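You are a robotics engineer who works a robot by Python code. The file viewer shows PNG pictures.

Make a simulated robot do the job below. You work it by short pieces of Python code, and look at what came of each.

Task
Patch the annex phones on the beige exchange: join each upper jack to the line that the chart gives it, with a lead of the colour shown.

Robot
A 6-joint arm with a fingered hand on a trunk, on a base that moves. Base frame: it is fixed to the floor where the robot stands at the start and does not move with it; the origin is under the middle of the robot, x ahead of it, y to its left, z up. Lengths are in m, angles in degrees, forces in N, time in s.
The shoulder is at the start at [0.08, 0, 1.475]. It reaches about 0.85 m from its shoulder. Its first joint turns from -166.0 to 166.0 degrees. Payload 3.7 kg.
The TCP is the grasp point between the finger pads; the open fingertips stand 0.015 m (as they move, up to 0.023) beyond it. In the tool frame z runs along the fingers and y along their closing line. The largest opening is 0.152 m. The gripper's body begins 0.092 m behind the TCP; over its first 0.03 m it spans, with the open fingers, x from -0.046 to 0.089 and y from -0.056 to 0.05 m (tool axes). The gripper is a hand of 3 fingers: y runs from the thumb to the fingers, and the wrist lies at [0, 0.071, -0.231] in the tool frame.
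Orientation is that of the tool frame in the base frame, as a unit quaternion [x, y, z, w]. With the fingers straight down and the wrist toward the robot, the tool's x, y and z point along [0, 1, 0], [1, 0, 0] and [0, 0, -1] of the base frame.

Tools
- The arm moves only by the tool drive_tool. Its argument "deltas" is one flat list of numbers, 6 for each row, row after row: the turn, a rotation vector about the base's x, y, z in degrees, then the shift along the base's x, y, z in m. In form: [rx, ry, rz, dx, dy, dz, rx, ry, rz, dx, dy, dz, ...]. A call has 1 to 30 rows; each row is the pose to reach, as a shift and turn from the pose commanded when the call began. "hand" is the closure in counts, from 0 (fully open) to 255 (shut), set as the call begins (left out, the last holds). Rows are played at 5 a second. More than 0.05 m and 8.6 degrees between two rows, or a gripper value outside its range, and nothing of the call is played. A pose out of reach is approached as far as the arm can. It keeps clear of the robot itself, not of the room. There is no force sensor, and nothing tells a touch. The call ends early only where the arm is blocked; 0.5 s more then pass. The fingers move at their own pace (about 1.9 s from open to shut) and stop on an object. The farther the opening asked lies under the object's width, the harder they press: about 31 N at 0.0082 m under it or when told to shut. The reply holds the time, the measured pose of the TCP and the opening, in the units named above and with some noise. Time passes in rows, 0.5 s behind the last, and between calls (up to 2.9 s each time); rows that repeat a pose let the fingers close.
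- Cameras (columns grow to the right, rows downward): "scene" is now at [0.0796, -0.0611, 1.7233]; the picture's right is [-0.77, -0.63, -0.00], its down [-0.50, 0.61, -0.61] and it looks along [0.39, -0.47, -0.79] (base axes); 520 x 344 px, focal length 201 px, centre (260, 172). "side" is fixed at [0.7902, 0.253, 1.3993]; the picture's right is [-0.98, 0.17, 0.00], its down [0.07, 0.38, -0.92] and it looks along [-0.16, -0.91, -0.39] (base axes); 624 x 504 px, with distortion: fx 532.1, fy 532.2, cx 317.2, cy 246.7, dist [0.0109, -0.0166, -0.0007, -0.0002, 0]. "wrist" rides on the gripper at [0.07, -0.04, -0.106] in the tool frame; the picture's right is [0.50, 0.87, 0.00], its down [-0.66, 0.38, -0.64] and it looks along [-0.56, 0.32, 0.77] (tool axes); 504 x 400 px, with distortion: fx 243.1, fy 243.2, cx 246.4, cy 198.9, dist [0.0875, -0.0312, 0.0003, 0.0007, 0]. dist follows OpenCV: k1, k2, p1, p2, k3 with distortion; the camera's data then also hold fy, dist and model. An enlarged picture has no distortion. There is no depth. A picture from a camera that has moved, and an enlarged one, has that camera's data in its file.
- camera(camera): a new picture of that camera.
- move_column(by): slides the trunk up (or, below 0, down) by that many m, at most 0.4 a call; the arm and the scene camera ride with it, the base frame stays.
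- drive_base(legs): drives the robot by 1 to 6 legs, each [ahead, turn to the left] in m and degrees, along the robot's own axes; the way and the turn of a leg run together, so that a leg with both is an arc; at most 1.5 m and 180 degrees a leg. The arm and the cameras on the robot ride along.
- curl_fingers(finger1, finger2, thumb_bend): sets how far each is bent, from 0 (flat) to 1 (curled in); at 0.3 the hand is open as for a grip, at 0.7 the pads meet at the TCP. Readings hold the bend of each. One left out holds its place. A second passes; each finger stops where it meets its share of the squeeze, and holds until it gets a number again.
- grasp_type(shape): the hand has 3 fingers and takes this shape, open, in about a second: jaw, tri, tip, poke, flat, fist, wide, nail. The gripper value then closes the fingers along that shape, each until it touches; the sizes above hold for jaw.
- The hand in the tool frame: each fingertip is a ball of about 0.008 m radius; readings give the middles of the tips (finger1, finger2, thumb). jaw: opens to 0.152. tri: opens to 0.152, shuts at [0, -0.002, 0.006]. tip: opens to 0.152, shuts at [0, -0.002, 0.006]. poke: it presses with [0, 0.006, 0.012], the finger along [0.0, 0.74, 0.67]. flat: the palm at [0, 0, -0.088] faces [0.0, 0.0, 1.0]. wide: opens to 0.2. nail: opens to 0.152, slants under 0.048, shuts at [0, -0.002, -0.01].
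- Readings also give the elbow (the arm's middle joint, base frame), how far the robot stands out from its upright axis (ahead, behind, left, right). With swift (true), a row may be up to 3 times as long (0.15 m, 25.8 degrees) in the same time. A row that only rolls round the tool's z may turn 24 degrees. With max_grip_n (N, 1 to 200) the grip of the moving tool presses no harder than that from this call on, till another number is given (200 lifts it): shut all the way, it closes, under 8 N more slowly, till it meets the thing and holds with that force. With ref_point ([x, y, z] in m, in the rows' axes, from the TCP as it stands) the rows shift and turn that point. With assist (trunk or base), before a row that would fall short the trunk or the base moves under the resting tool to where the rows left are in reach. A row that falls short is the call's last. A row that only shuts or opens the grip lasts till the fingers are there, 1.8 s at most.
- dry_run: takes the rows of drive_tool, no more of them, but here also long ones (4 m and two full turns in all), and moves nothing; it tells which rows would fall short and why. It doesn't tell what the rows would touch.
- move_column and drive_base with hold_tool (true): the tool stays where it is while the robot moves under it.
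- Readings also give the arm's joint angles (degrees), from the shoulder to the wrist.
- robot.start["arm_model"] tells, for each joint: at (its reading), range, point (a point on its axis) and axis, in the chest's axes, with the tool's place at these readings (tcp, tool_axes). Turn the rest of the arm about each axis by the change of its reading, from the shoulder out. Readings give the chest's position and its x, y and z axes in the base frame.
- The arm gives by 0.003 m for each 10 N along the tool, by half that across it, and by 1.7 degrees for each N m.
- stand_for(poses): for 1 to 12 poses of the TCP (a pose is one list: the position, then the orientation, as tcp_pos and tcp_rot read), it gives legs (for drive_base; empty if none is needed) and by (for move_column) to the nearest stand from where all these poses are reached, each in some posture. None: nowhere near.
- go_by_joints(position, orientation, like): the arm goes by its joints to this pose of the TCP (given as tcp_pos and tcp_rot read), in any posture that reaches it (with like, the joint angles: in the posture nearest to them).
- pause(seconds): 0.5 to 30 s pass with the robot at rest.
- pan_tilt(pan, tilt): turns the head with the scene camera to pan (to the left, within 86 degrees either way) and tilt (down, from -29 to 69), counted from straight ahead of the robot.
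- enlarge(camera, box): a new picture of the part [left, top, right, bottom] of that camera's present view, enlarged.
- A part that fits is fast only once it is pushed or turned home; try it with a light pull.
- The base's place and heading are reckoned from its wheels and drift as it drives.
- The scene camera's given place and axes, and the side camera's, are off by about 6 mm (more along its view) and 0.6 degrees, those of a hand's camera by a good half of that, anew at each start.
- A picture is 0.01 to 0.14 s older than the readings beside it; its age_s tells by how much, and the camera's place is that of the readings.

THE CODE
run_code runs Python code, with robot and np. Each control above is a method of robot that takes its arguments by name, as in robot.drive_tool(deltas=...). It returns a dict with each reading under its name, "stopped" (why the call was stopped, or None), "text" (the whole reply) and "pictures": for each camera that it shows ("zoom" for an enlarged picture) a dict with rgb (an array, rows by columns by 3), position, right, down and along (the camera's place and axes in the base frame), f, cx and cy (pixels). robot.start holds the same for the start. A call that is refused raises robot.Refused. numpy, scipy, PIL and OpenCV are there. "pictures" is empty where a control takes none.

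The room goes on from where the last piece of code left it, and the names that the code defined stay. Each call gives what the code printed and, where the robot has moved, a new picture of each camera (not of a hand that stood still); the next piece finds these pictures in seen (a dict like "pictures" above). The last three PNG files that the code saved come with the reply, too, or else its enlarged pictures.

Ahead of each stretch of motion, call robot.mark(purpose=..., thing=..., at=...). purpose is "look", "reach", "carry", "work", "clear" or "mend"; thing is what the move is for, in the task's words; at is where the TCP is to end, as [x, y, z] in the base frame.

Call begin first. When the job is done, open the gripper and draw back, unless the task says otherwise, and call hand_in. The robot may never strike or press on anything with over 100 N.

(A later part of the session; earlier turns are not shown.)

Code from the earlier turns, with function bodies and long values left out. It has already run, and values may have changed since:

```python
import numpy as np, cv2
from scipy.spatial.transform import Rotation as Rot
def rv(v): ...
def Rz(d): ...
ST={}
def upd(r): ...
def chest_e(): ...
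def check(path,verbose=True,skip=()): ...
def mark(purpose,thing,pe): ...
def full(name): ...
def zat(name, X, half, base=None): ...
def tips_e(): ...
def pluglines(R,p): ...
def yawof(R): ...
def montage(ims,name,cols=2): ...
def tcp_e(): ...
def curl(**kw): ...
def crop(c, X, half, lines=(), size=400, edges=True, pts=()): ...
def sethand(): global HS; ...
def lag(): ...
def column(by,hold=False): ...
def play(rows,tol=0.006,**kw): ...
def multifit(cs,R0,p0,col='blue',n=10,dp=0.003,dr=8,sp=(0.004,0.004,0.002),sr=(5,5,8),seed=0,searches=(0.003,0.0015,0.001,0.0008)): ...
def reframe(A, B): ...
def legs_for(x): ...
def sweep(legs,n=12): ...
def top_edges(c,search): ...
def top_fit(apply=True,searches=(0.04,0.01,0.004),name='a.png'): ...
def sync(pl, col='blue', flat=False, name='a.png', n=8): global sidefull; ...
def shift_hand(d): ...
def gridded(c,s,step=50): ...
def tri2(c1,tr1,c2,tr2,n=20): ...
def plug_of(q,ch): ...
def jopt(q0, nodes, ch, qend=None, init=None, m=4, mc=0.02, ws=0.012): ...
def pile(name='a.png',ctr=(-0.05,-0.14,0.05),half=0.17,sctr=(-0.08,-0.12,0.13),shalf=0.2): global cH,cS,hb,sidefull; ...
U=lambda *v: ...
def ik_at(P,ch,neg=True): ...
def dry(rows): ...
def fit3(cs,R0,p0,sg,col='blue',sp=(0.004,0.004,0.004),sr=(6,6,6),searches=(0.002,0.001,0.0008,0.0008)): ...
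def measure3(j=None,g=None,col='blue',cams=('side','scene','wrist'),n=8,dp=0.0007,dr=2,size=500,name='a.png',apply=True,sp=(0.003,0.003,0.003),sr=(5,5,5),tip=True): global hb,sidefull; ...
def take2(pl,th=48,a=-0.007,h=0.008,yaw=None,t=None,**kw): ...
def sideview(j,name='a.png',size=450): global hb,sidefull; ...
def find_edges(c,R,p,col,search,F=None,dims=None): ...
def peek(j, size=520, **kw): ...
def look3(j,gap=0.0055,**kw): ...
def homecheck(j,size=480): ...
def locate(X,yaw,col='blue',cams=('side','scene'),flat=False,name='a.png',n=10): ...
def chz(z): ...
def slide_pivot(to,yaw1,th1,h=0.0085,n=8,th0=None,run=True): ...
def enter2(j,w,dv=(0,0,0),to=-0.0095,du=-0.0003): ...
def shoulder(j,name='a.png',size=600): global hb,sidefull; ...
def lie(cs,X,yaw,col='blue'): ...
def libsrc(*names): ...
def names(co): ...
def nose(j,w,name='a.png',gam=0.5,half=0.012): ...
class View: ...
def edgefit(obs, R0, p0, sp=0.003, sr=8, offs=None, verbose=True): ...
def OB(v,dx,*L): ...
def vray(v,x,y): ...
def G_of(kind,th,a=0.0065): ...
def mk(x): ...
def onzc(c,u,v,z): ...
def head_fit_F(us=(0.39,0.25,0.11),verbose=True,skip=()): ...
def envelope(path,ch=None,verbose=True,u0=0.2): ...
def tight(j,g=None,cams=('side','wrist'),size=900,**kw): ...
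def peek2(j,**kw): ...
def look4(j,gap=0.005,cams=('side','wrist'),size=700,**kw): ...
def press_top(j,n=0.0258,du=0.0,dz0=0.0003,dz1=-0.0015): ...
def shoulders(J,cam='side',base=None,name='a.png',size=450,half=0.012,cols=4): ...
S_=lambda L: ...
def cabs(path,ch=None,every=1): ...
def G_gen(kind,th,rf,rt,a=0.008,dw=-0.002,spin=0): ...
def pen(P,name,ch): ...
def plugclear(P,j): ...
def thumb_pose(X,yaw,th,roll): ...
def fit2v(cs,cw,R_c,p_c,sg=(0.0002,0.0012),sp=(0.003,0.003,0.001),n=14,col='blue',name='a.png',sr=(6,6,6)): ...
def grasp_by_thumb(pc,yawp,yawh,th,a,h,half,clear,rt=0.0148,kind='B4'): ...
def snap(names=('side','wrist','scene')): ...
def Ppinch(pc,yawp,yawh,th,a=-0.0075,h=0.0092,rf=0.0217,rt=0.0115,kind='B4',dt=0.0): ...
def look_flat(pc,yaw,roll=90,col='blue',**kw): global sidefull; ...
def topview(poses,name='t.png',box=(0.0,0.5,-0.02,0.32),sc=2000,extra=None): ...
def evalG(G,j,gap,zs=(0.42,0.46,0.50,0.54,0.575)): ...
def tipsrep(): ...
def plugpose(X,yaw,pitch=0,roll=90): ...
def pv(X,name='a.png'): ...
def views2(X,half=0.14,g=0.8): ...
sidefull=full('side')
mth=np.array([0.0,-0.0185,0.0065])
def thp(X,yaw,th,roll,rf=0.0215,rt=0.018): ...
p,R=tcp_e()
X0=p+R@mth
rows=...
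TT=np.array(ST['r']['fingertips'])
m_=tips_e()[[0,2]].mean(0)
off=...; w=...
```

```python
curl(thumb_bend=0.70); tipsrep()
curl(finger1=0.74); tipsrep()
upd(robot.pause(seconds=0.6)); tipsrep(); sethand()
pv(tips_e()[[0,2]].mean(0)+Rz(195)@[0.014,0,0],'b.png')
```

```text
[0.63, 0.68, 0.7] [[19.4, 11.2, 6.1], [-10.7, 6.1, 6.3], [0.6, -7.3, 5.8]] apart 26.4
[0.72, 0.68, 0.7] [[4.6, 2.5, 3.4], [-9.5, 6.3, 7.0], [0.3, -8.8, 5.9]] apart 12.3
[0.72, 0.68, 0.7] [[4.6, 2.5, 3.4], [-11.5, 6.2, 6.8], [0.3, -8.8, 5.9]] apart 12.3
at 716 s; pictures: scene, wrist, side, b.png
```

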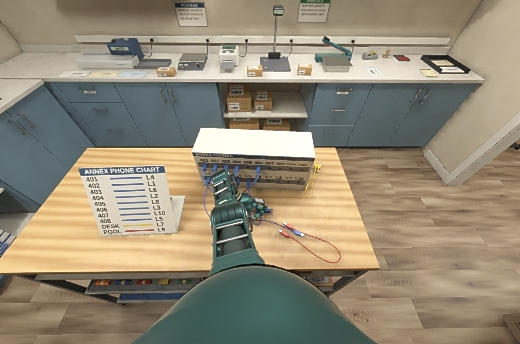

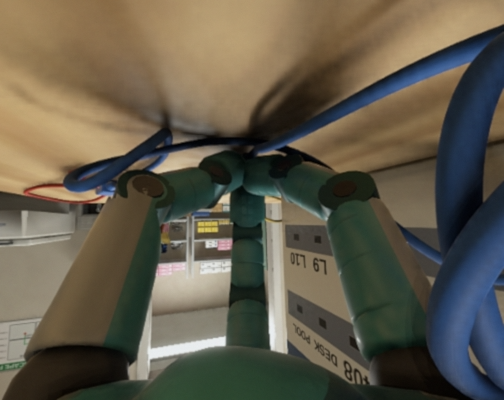

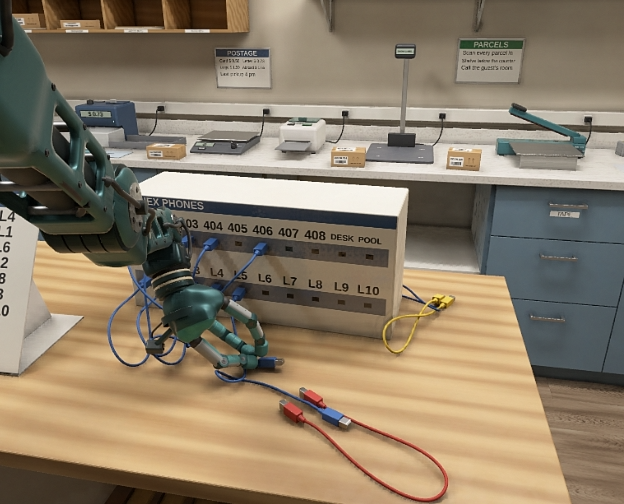

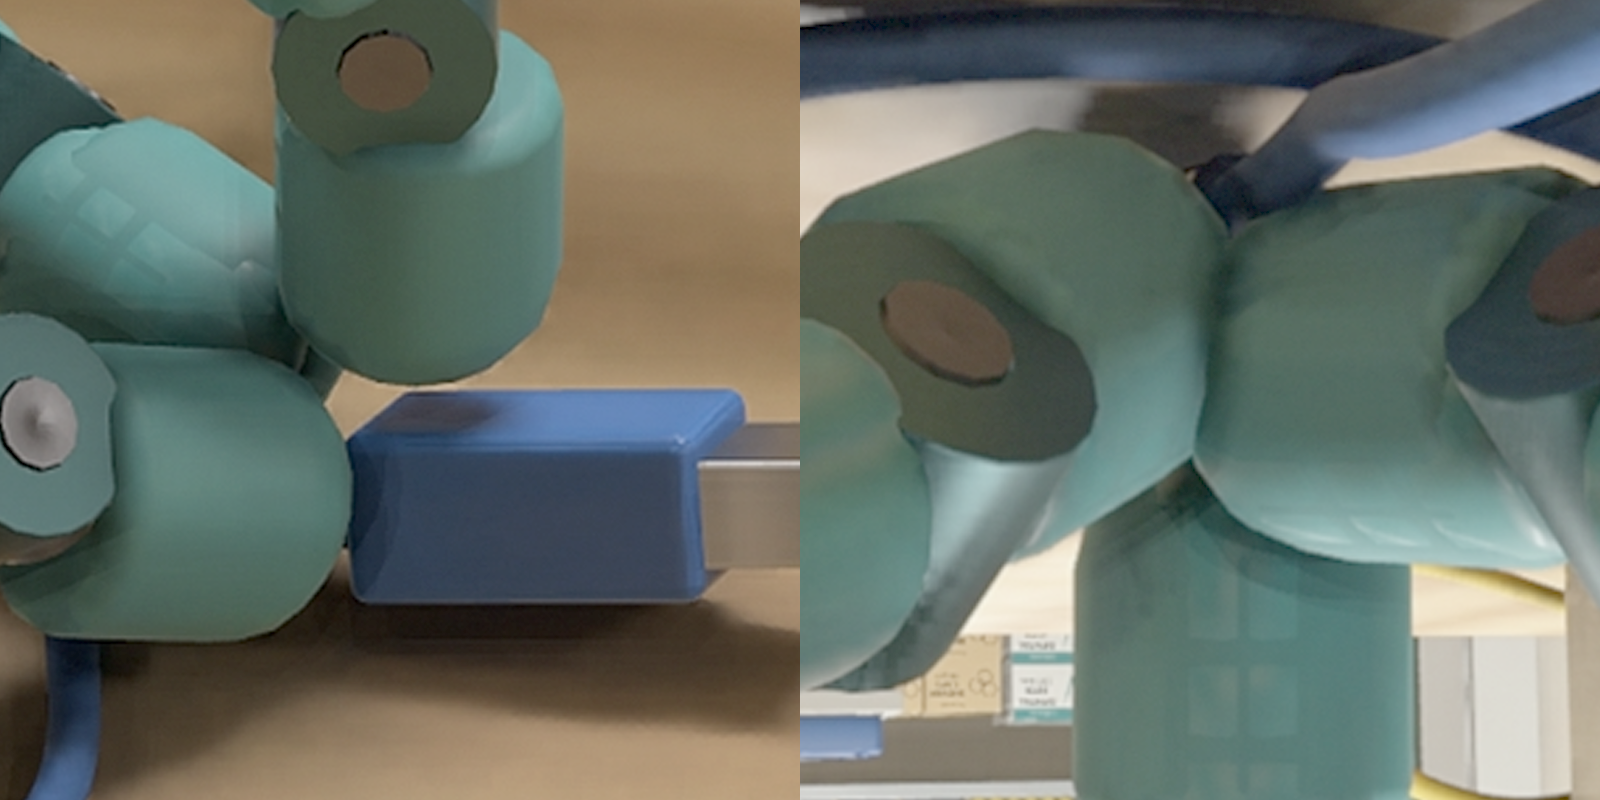

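```python
c1,c2=views2(np.array([0.31,0.16,0.06]),0.075)
```

```text
at 716 s; pictures: a.png, b.png
```

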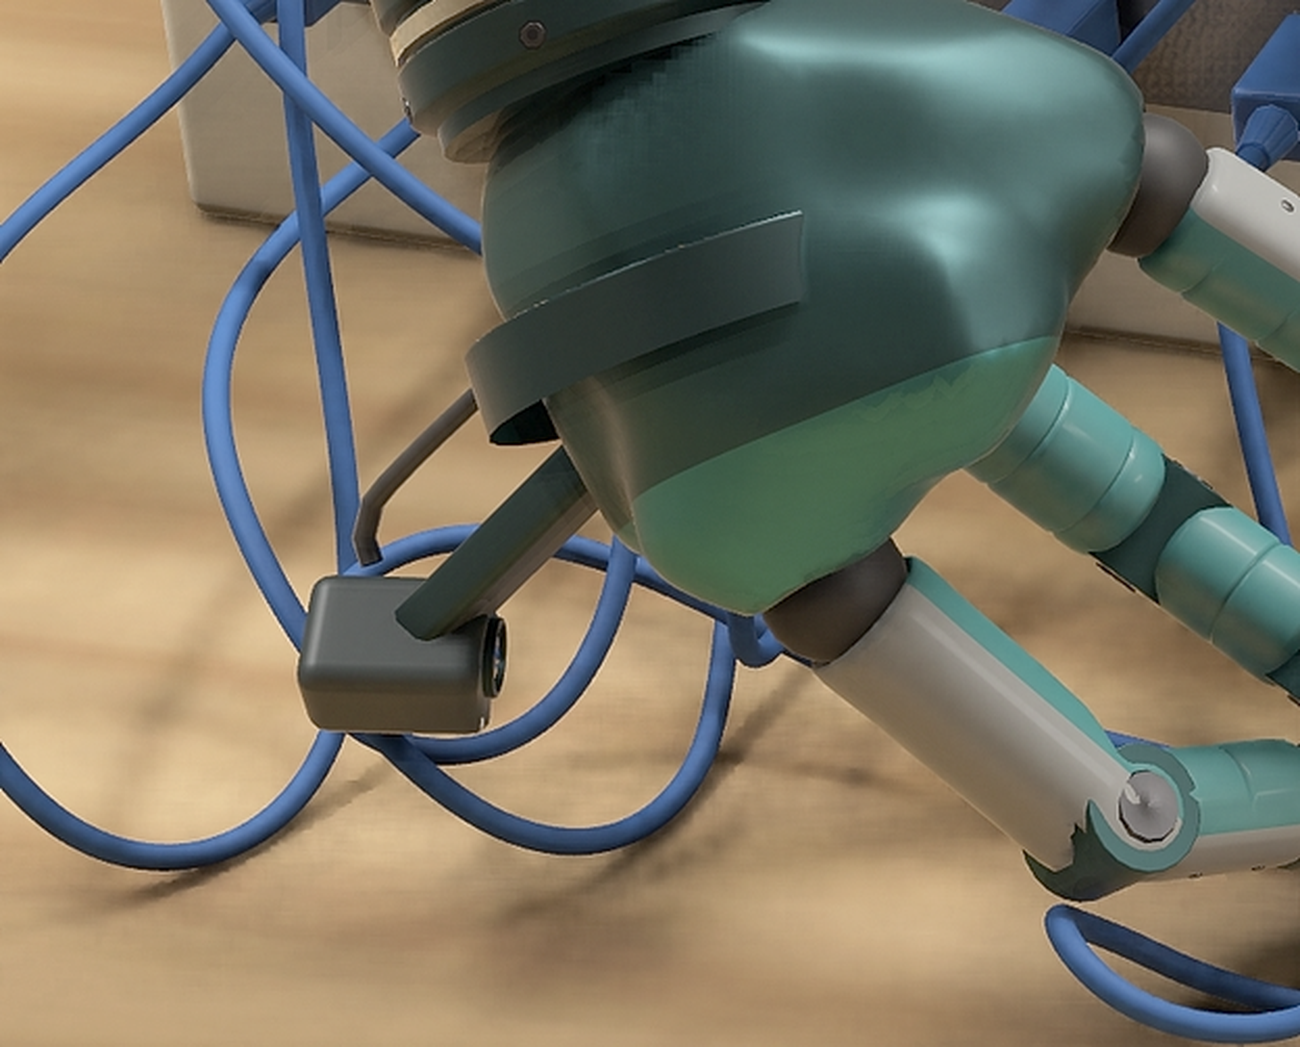

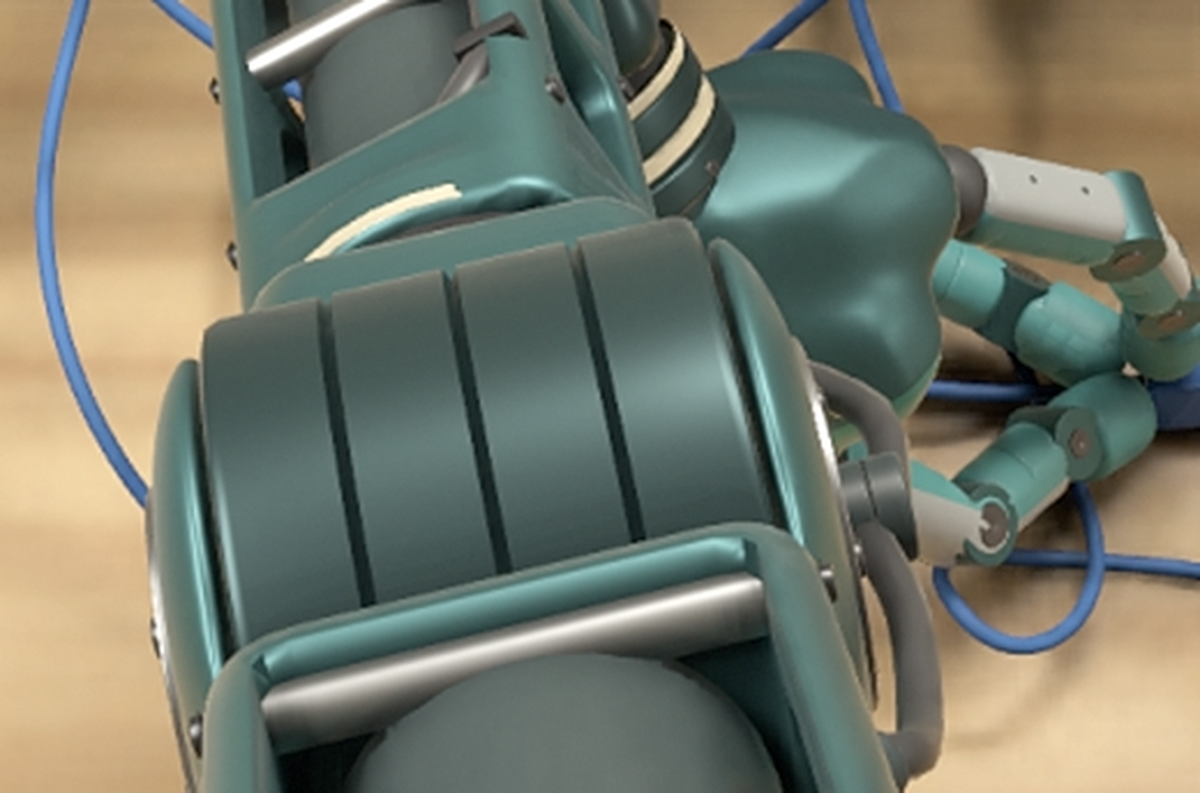

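```python
p,R=tcp_e(); mt=np.array(ST['r']['fingertips'])[[0,2]].mean(0); m_=p+R@mt; print(m_)
ax=Rz(201)@[1,0,0]
rows=[(m_+d-Rz(a_)@rv(ax*np.radians(r_))@R@mt,Rz(a_)@rv(ax*np.radians(r_))@R) for d,a_,r_ in (([-0.003,0,0],0,0),([-0.012,0.0,0],0,1),([-0.028,0.001,-0.0005],-1,2),([-0.046,0.002,-0.001],-3,2),([-0.064,0.003,-0.001],-5,2),([-0.082,0.004,-0.001],-7,2),([-0.096,0.004,-0.001],-8,2),([-0.102,0.004,-0.001],-8,2))]
for z in (0.53,0.54,chest_e()[1][2]): print(z,[None if ik_at(P,chz(z)) is None else ik_at(P,chz(z))[[2,4]].round().tolist() for P in rows])
if check(rows)[0]:
    mark('mend','blue lead for 403-L6, second plug',rows[-1][0]); play(rows); lag(); tipsrep()
    c1,c2=views2(np.array([0.22,0.13,0.05]),0.15)
```

```text
[0.2027 0.131  0.0167]
0.53 [[39.0, -113.0], [43.0, -114.0], [47.0, -114.0], [47.0, -114.0], [47.0, -114.0], [47.0, -114.0], [46.0, -113.0], [47.0, -113.0]]
0.54 [[33.0, -109.0], [39.0, -111.0], [43.0, -111.0], [44.0, -111.0], [43.0, -111.0], [43.0, -111.0], [42.0, -110.0], [43.0, -110.0]]
0.5472813056043114 [[28.0, -106.0], [35.0, -108.0], [40.0, -109.0], [40.0, -109.0], [40.0, -109.0], [40.0, -109.0], [39.0, -108.0], [40.0, -108.0]]
ok qmin [ -15.   38.   28.  -22. -109.   38.] qmax [  -3.   44.   40.  -20. -106.   43.] end [  -3.   38.   40.  -22. -108.   38.] jump 6.9 {'table': 6, 'exch': 63, 'chart': 158, 'plugs': 45}
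lag mm [ 0.2  0.9 -0.9] rot [-0.2  0.1  0.2] tips [[0.0046, 0.0025, 0.0034], [-0.0115, 0.0062, 0.0068], [0.0003, -0.0088, 0.0059]]
[0.72, 0.68, 0.7] [[4.6, 2.5, 3.4], [-11.5, 6.2, 6.8], [0.3, -8.8, 5.9]] apart 12.3
at 718 s; pictures: scene, wrist, side, a.png, b.png
```

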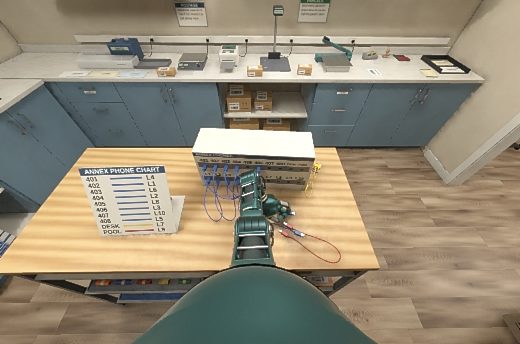

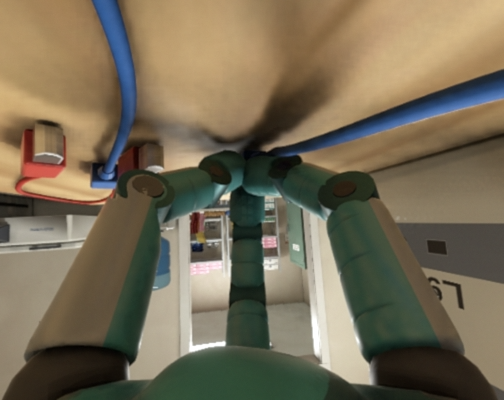

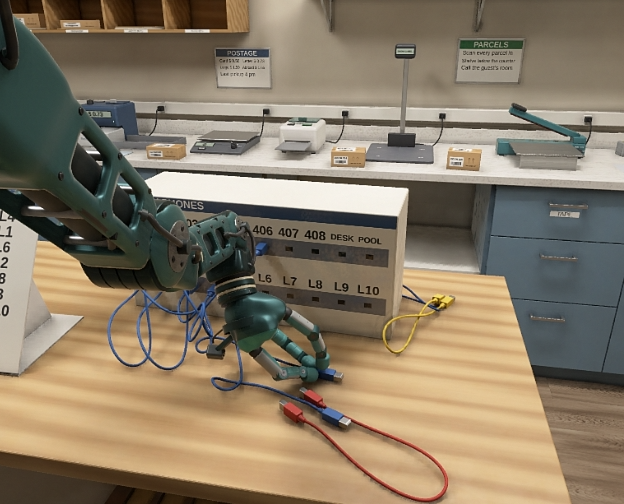

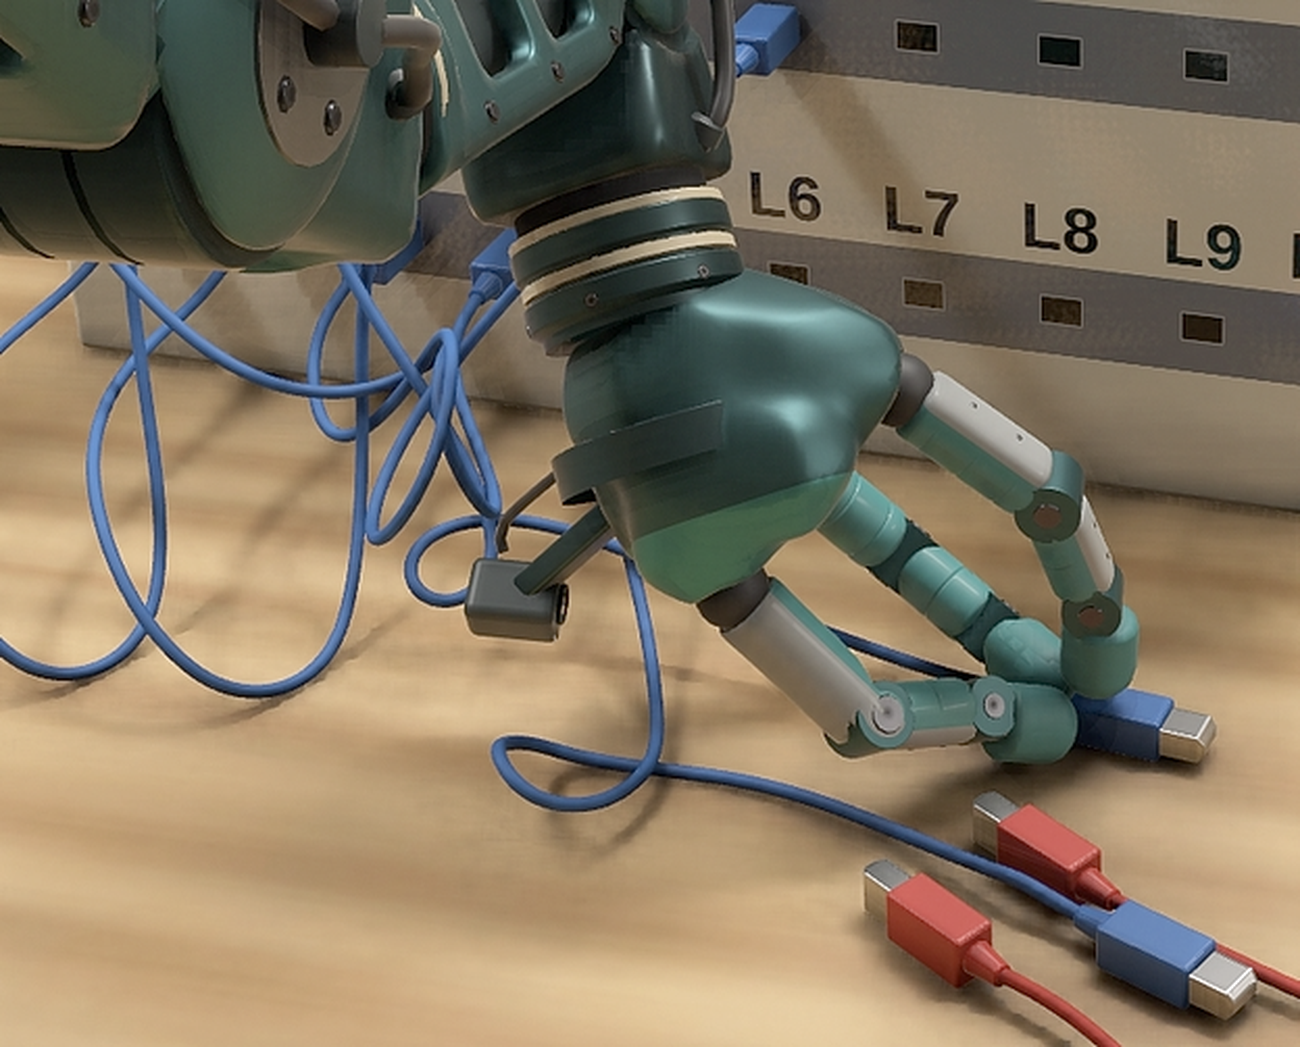

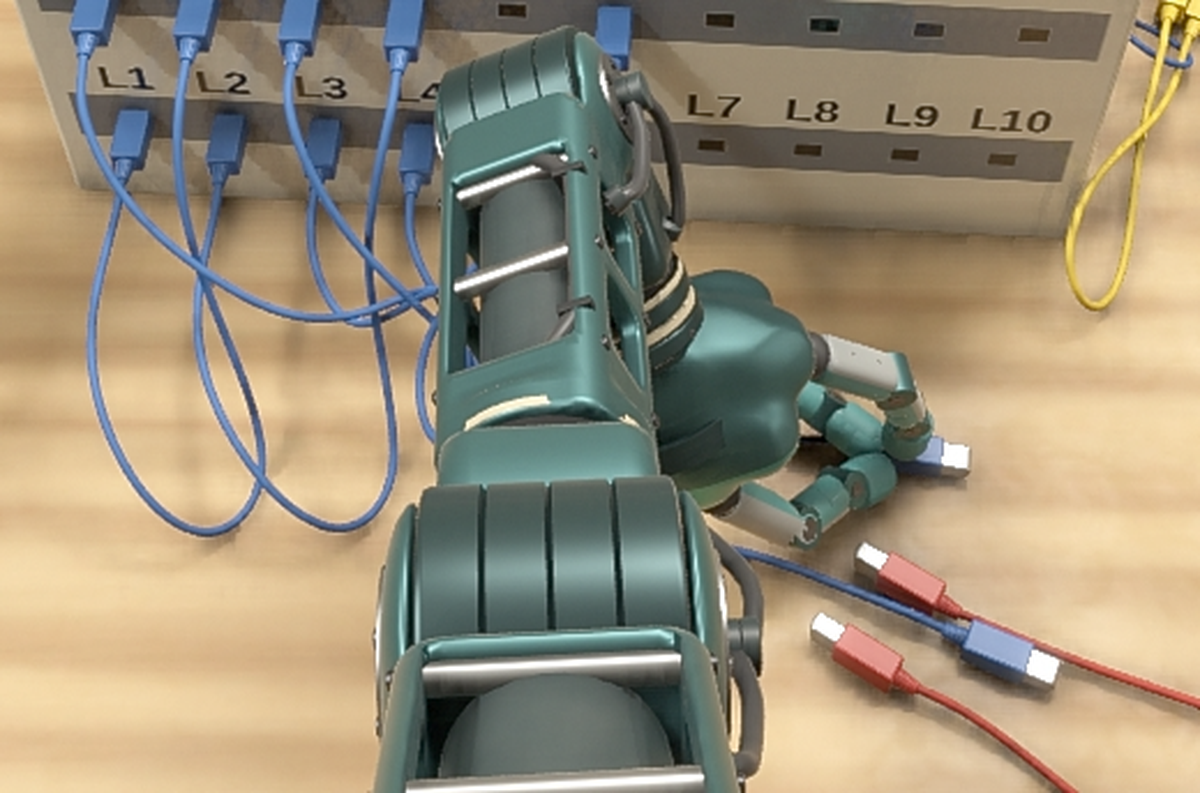

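```python
def side_fit(X,yaw,roll=90,col='blue',n=10,sr=(6,3,8),name='a.png'):
    global sidefull
    sidefull=full('side'); cs=zat('side',X,0.03,sidefull)
    ws=multifit([cs],Rz(yaw)@rv([np.radians(roll),0,0]),np.array(X,float),col=col,sp=(0.005,0.0003,0.005) if roll else (0.005,0.005,0.0003),sr=sr,n=n,dp=0.002,dr=4)
    print(ws[1].round(4),'yaw',round(yawof(ws[0]),1),Rot.from_matrix(Rz(yawof(ws[0])).T@ws[0]).as_rotvec(degrees=True).round(1))
    return ws,crop(cs,ws[1],0.04,pluglines(*ws),size=800)
X=onzc(c1,1120*c1.rgb.shape[1]/1300,724*c1.rgb.shape[1]/1300,0.00625); print(X)
w0,i0=side_fit(X,180)
p,R=tcp_e(); play([(p+[0.004,0,0],R),(p+[0.011,0,0],R)]); lag()
w1,i1=side_fit(w0[1]+[0.005,0,0],180); montage([i0,i1],'a.png')
```

```text
[0.0815 0.1302 0.0062]
score 45.1 plug: n [57] inl 55 med 0.72 rot [-5.9 -6.2 -2.8] shift mm [ 0.66  0.12 -4.22]
[0.0816 0.1299 0.0072] yaw 176.2 [89.5  1.5 -1.5]
lag mm [ 0.2  0.5 -0.5] rot [-0.2  0.2  0.2] tips [[0.0046, 0.0025, 0.0034], [-0.0115, 0.0062, 0.0068], [0.0003, -0.0088, 0.0059]]
score 43.3 plug: n [57] inl 55 med 0.88 rot [-7.5 -8.1  1.4] shift mm [-2.15  0.07 -2.84]
[0.0914 0.1286 0.0076] yaw 175.7 [89.9 -2.   2. ]
at 719 s; pictures: scene, wrist, side, a.png
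```

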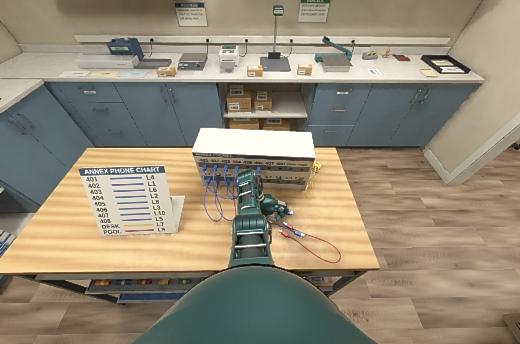

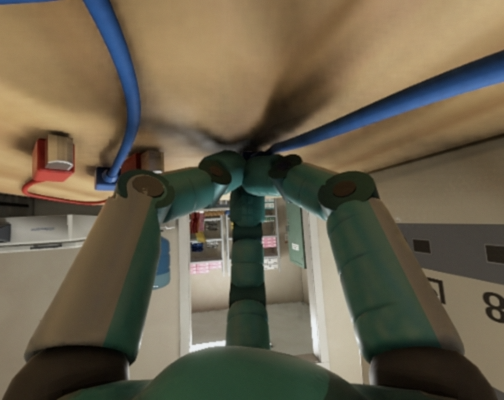

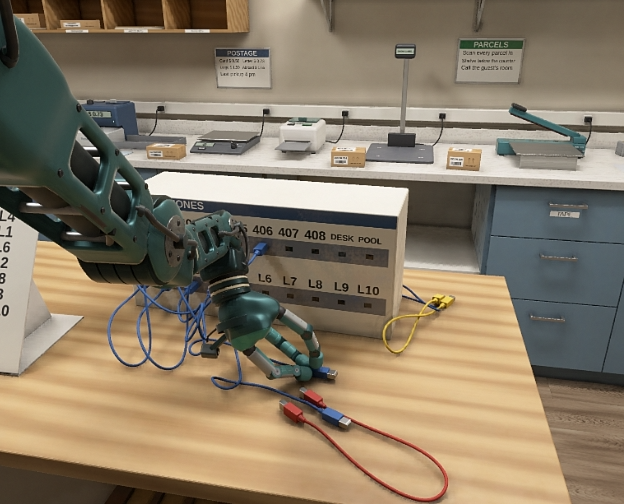

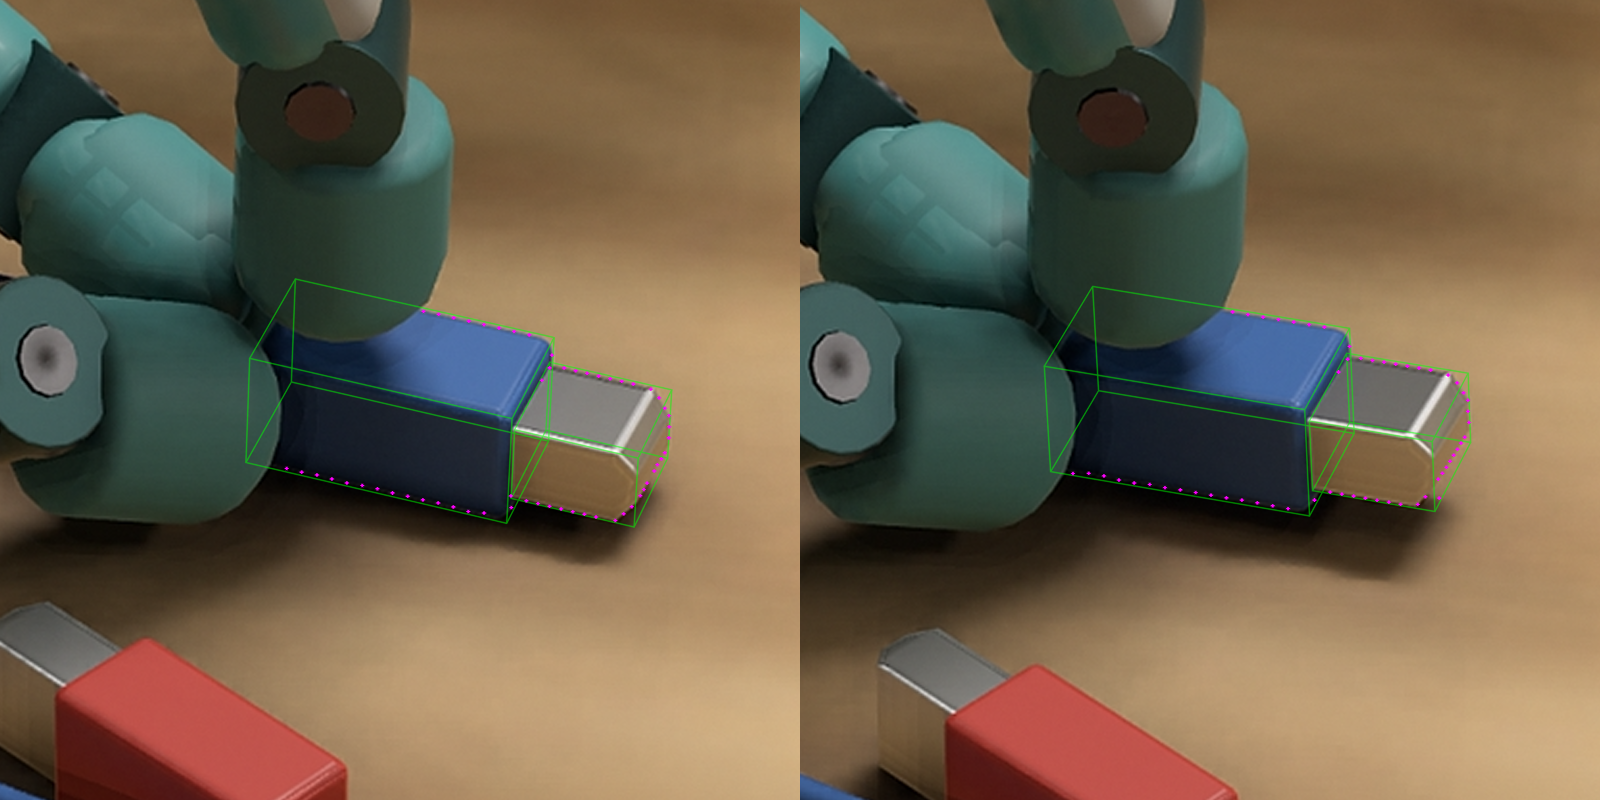

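```python
mark('reach','blue lead for 403-L6, second plug',tcp_e()[0])
curl(finger1=0.638,finger2=0.668); tipsrep(); sethand(); print(tips_e().round(4))
w,off=look_flat(w1[1]+[0.004,0,-0.001],176,90,n=12,sp=(0.004,0.003,0.001),sr=(8,5,8))
```

```text
[0.62, 0.66, 0.7] [[20.0, 11.8, 7.3], [-14.3, 7.7, 6.0], [-0.4, -7.3, 5.9]] apart 28.0
[[0.1197 0.1141 0.0095]
 [0.097  0.1316 0.0289]
 [0.1096 0.1397 0.0149]]
score 36.0 [0.0895 0.1279 0.0155] yaw -179.3 tilt [ 83.7 -10.8   9.8] off [[0.0, 0.1, -0.2], [-0.9, -1.5, 4.5]]
tips (a,t,z) [[-29.1, 15.6, 14.0], [-6.7, -2.1, 33.4], [-19.3, -10.0, 19.4]]
at 721 s; pictures: scene, wrist, side, a.png
```

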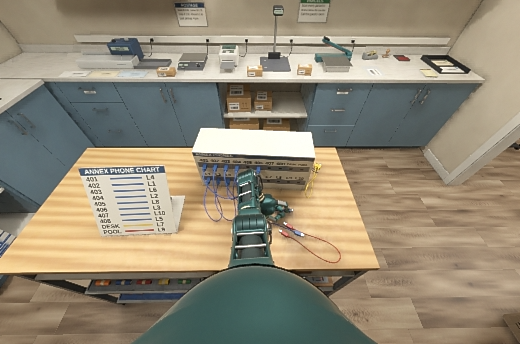

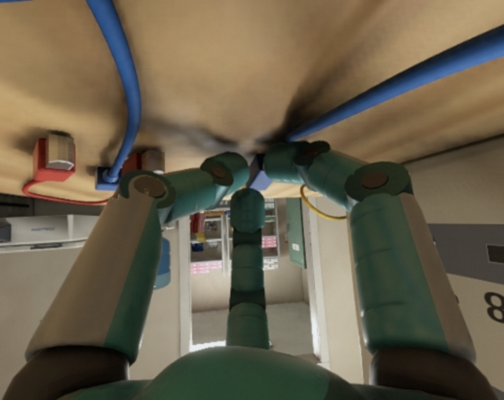

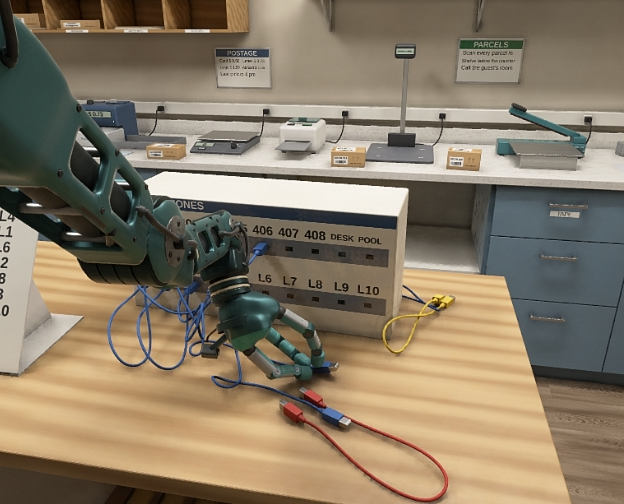

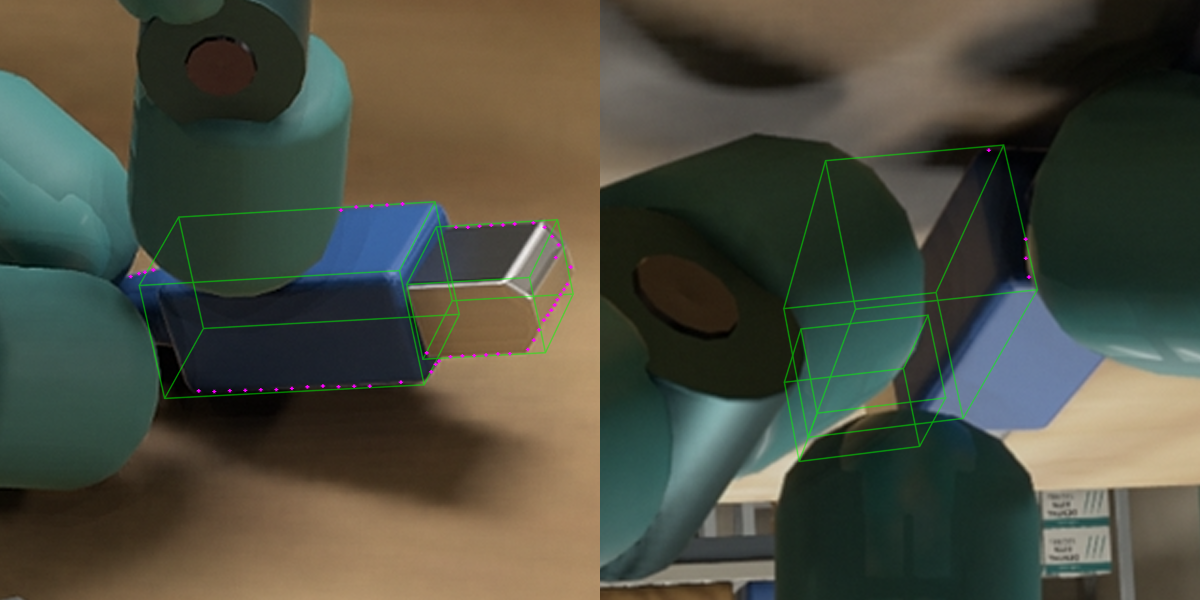

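```python
p,R=tcp_e(); mf=np.array(ST['r']['fingertips'][0]); Xf=p+R@mf; print(Xf)
rows=[(Xf+d-Rz(a_)@R@mf,Rz(a_)@R) for d,a_ in (([0.006,0,0],0.5),([0.024,0.001,0],1.5),([0.046,0.002,0],2.5),([0.066,0.003,0],3),([0.080,0.004,0.0003],3),([0.084,0.004,0.0005],3))]
if check(rows)[0]:
    mark('mend','blue lead for 403-L6, second plug',rows[-1][0]); play(rows); lag()
    curl(thumb_bend=0.66); tipsrep(); sethand(); print(tips_e().round(4))
    pv(tips_e()[[0,2]].mean(0)+Rz(190)@[0.012,0,0],'b.png'); snap(('wrist',))
```

```text
[0.1197 0.1141 0.0095]
ok qmin [ -14.   39.   31.  -21. -108.   39.] qmax [  -5.   42.   37.  -18. -107.   47.] end [ -14.   42.   31.  -18. -107.   47.] jump 2.6 {'table': 1, 'exch': 64, 'chart': 166, 'plugs': 50}
lag mm [-1.3  1.2 -0.8] rot [ 0.  -0.1  0. ] tips [[0.0185, 0.0094, 0.0066], [-0.0143, 0.0077, 0.006], [-0.0004, -0.0073, 0.0059]]
[0.64, 0.66, 0.66] [[18.5, 9.4, 6.6], [-14.3, 7.7, 6.0], [-0.5, -15.6, 6.4]] apart 31.4
[[0.2034 0.121  0.0104]
 [0.1801 0.1344 0.0294]
 [0.1929 0.1506 0.0118]]
at 723 s; pictures: scene, wrist, side, b.png, wrist.png
```

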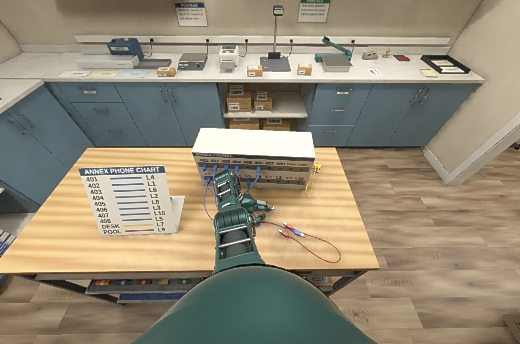

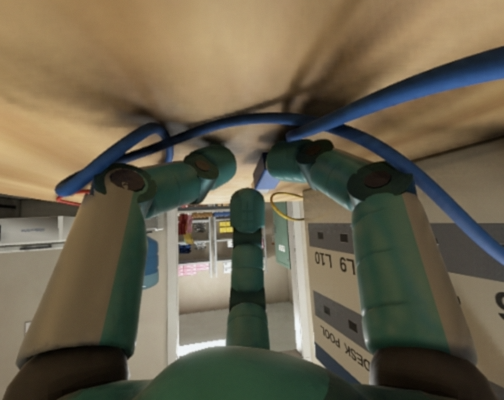

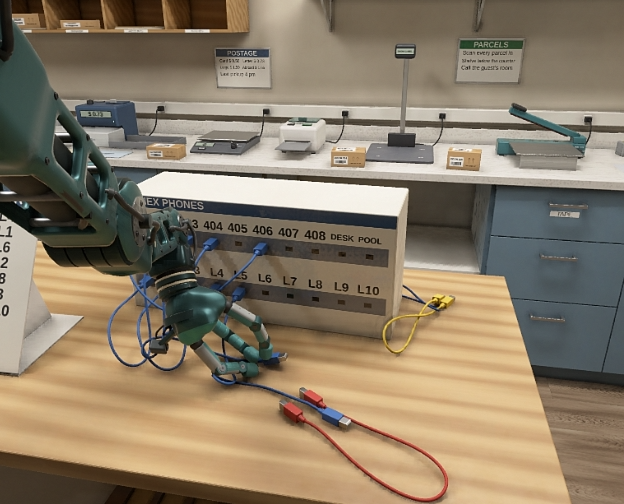

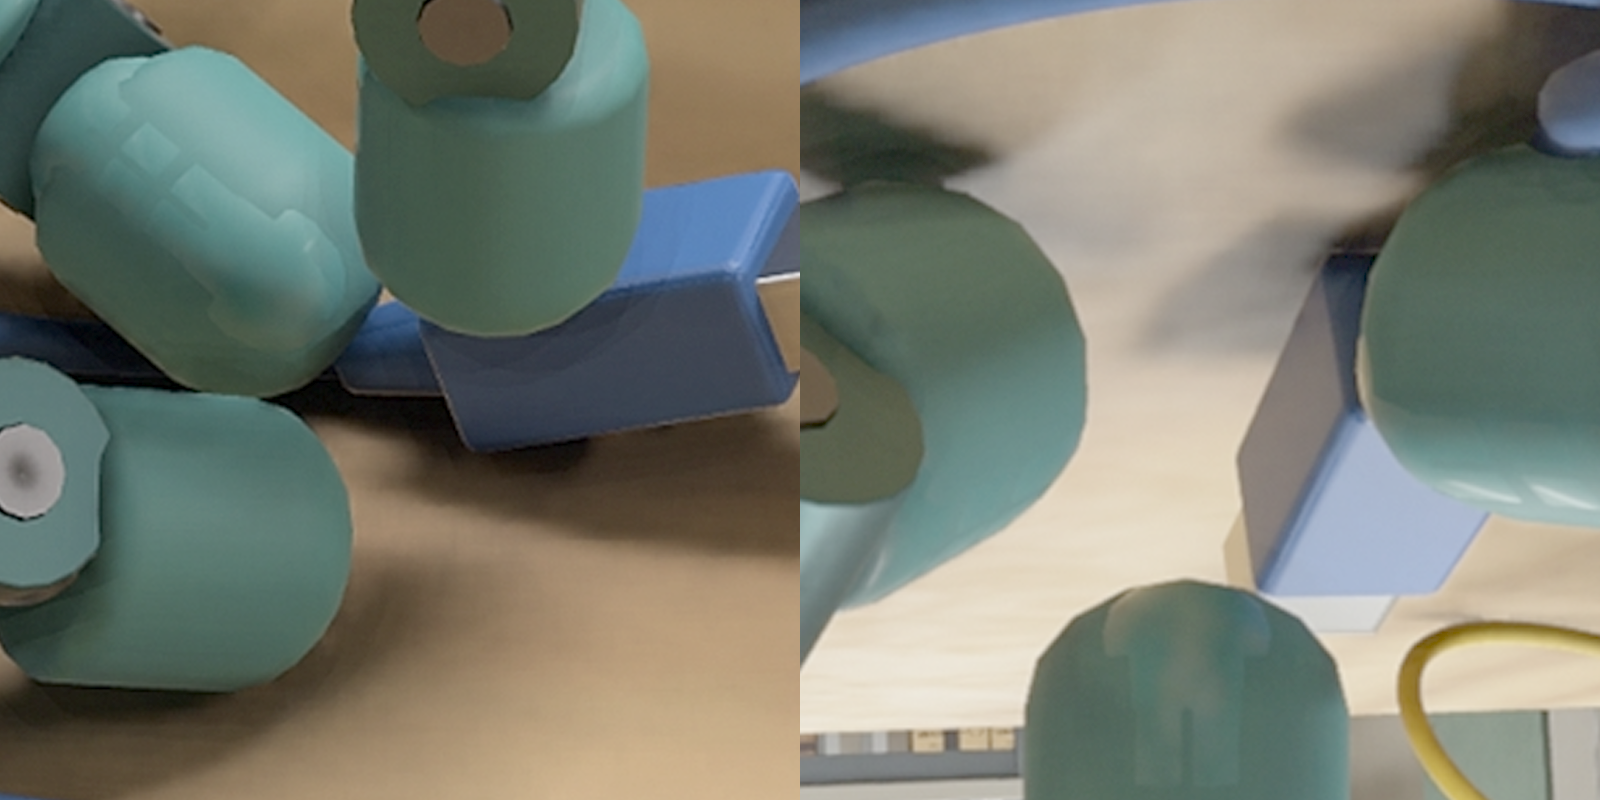

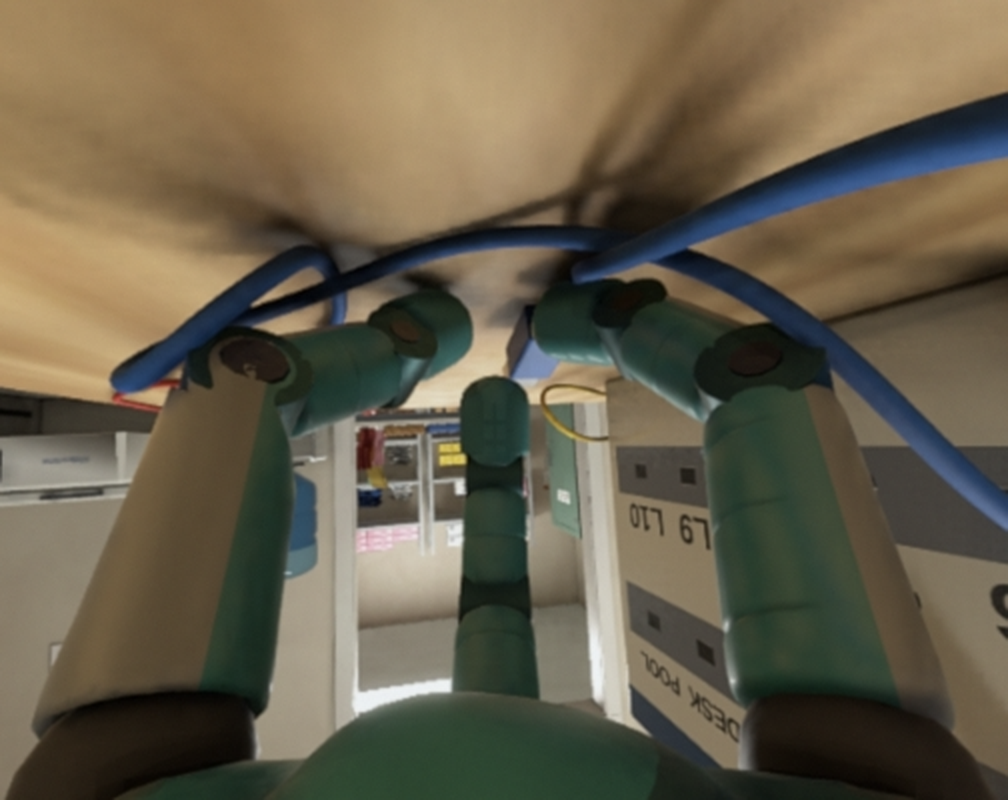

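```python
p,R=tcp_e(); mth=np.array(ST['r']['fingertips'][2]); X0=p+R@mth; ax=Rz(196)@[1,0,0]
rows=[(X0+d-rv(ax*np.radians(r_))@R@mth,rv(ax*np.radians(r_))@R) for d,r_ in (([0,-0.001,-0.001],5),([0,-0.003,-0.002],12),([0,-0.005,-0.0026],19),([0,-0.006,-0.0028],24))]
if check(rows)[0]:
    play(rows); lag(); tipsrep(); pv(np.array([0.185,0.13,0.008]),'b.png')
    try: w,off=look_flat(np.array([0.183,0.127,0.0065]),176,90,n=16,sp=(0.008,0.004,0.001),sr=(8,5,10))
    except Exception as e: print(e)
```

```text
ok qmin [ -14.   20.   46.  -18. -110.   46.] qmax [ -14.   36.   73.  -18. -103.   48.] end [ -14.   20.   73.  -18. -103.   48.] jump 13.2 {'table': -1, 'exch': 90, 'chart': 171, 'plugs': 64}
lag mm [ 1.9 -0.1 -0.9] rot [-0.2  0.1 -0.2] tips [[0.0188, 0.0115, 0.006], [-0.0143, 0.0077, 0.006], [-0.0005, -0.0156, 0.0064]]
[0.63, 0.66, 0.66] [[18.8, 11.5, 6.0], [-14.3, 7.7, 6.0], [-0.5, -15.6, 6.4]] apart 33.3
need at least one array to concatenate
at 725 s; pictures: scene, wrist, side, b.png
```

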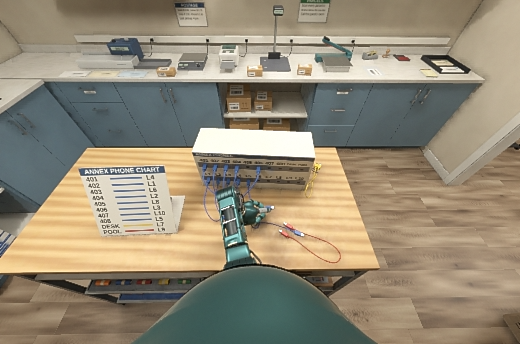

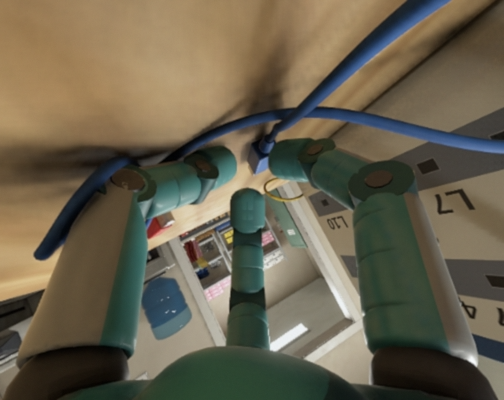

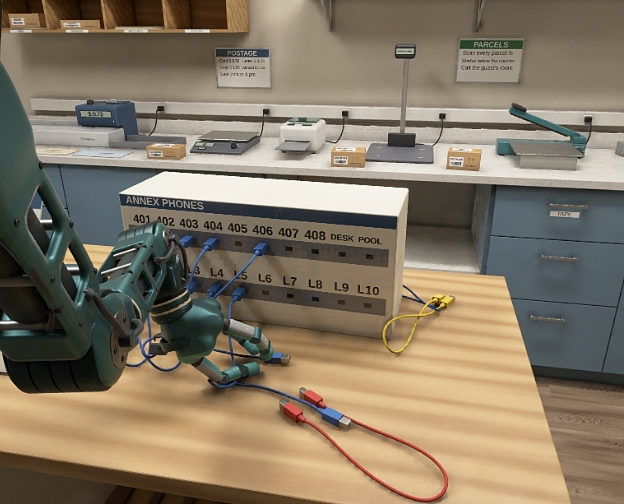

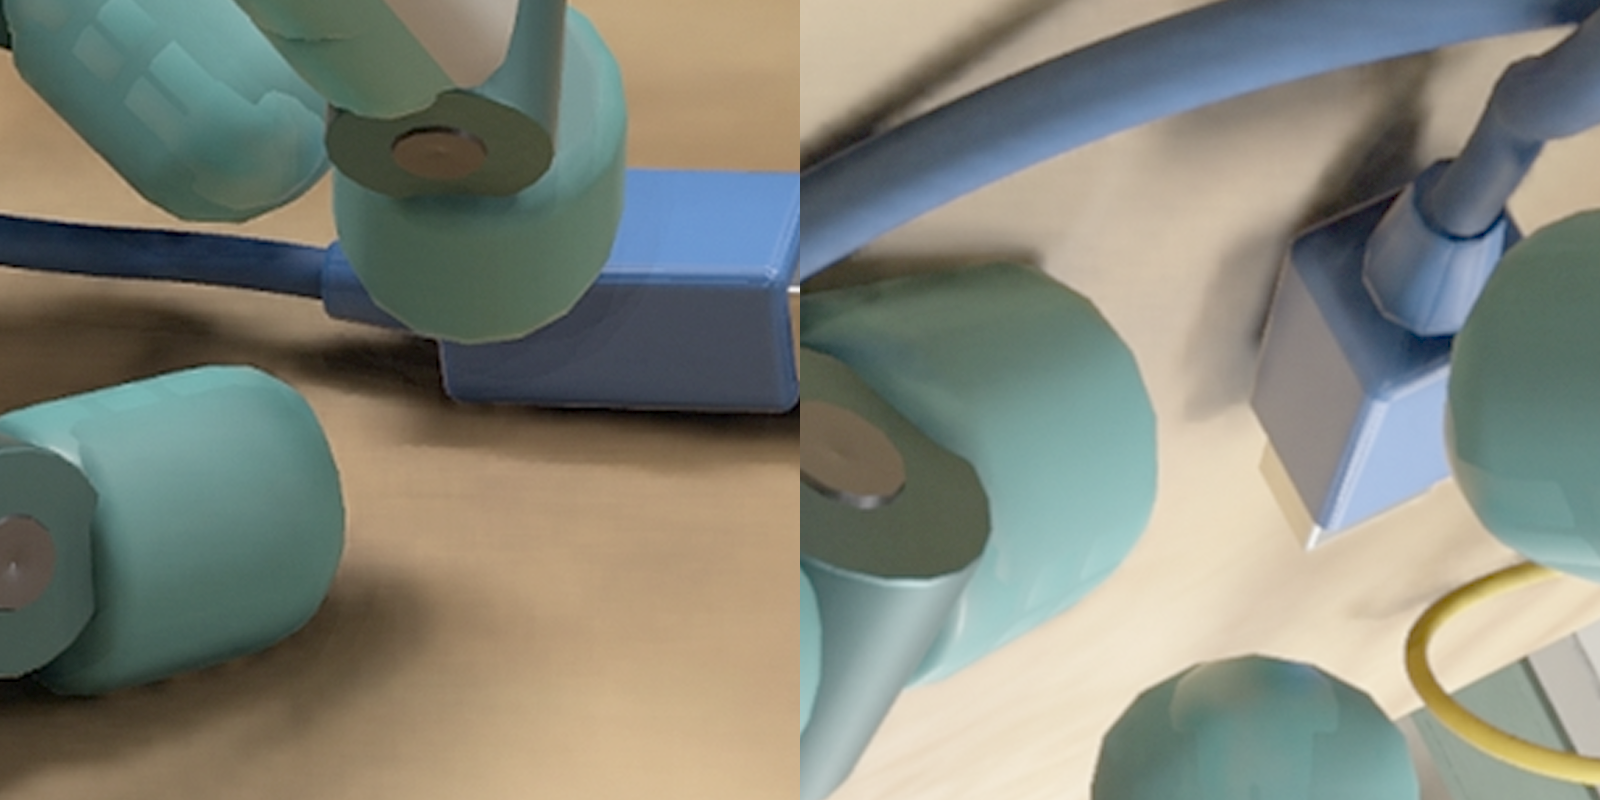

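```python
w,off=look_flat(np.array([0.171,0.118,0.0063]),186,90,n=12,sp=(0.004,0.004,0.0005),sr=(4,3,8))
print(chest_e()[1])
```

```text
score 59.0 [0.1713 0.1165 0.0113] yaw -173.1 tilt [88.1 -2.7  2.6] off [[0.1, 0.1, -0.1], [-2.2, -0.4, 3.2]]
tips (a,t,z) [[-29.1, 4.6, 25.5], [-6.6, -18.8, 33.2], [-22.5, -25.2, 12.3]]
[0.1902 0.6768 0.5475]
at 725 s; pictures: a.png
```

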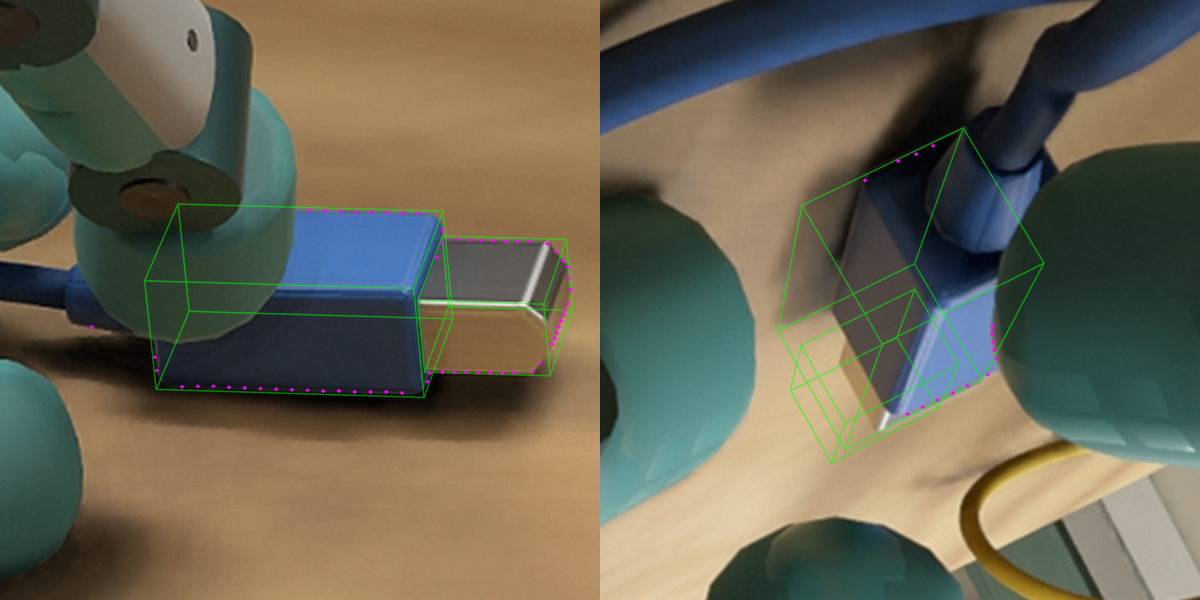

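```python
def look_tab(X,yaw,roll=90,z=0.00625,**kw):
    c=full('side'); X=np.array(X,float); d=X-c.t; X=c.t+d*(z-c.t[2])/d[2]
    return look_flat(X,yaw,roll,**kw)
w,off=look_tab(w[1],187,n=12,sp=(0.002,0.002,0.0005),sr=(4,3,6))
```

```text
score 62.5 [0.1733 0.1105 0.0073] yaw -173.7 tilt [89.7 -2.7  2.7] off [[0.0, -0.1, 0.0], [-0.8, -1.2, -0.7]]
tips (a,t,z) [[-29.1, -0.9, 21.5], [-6.4, -24.0, 29.2], [-22.3, -30.6, 8.3]]
at 725 s; pictures: a.png
```

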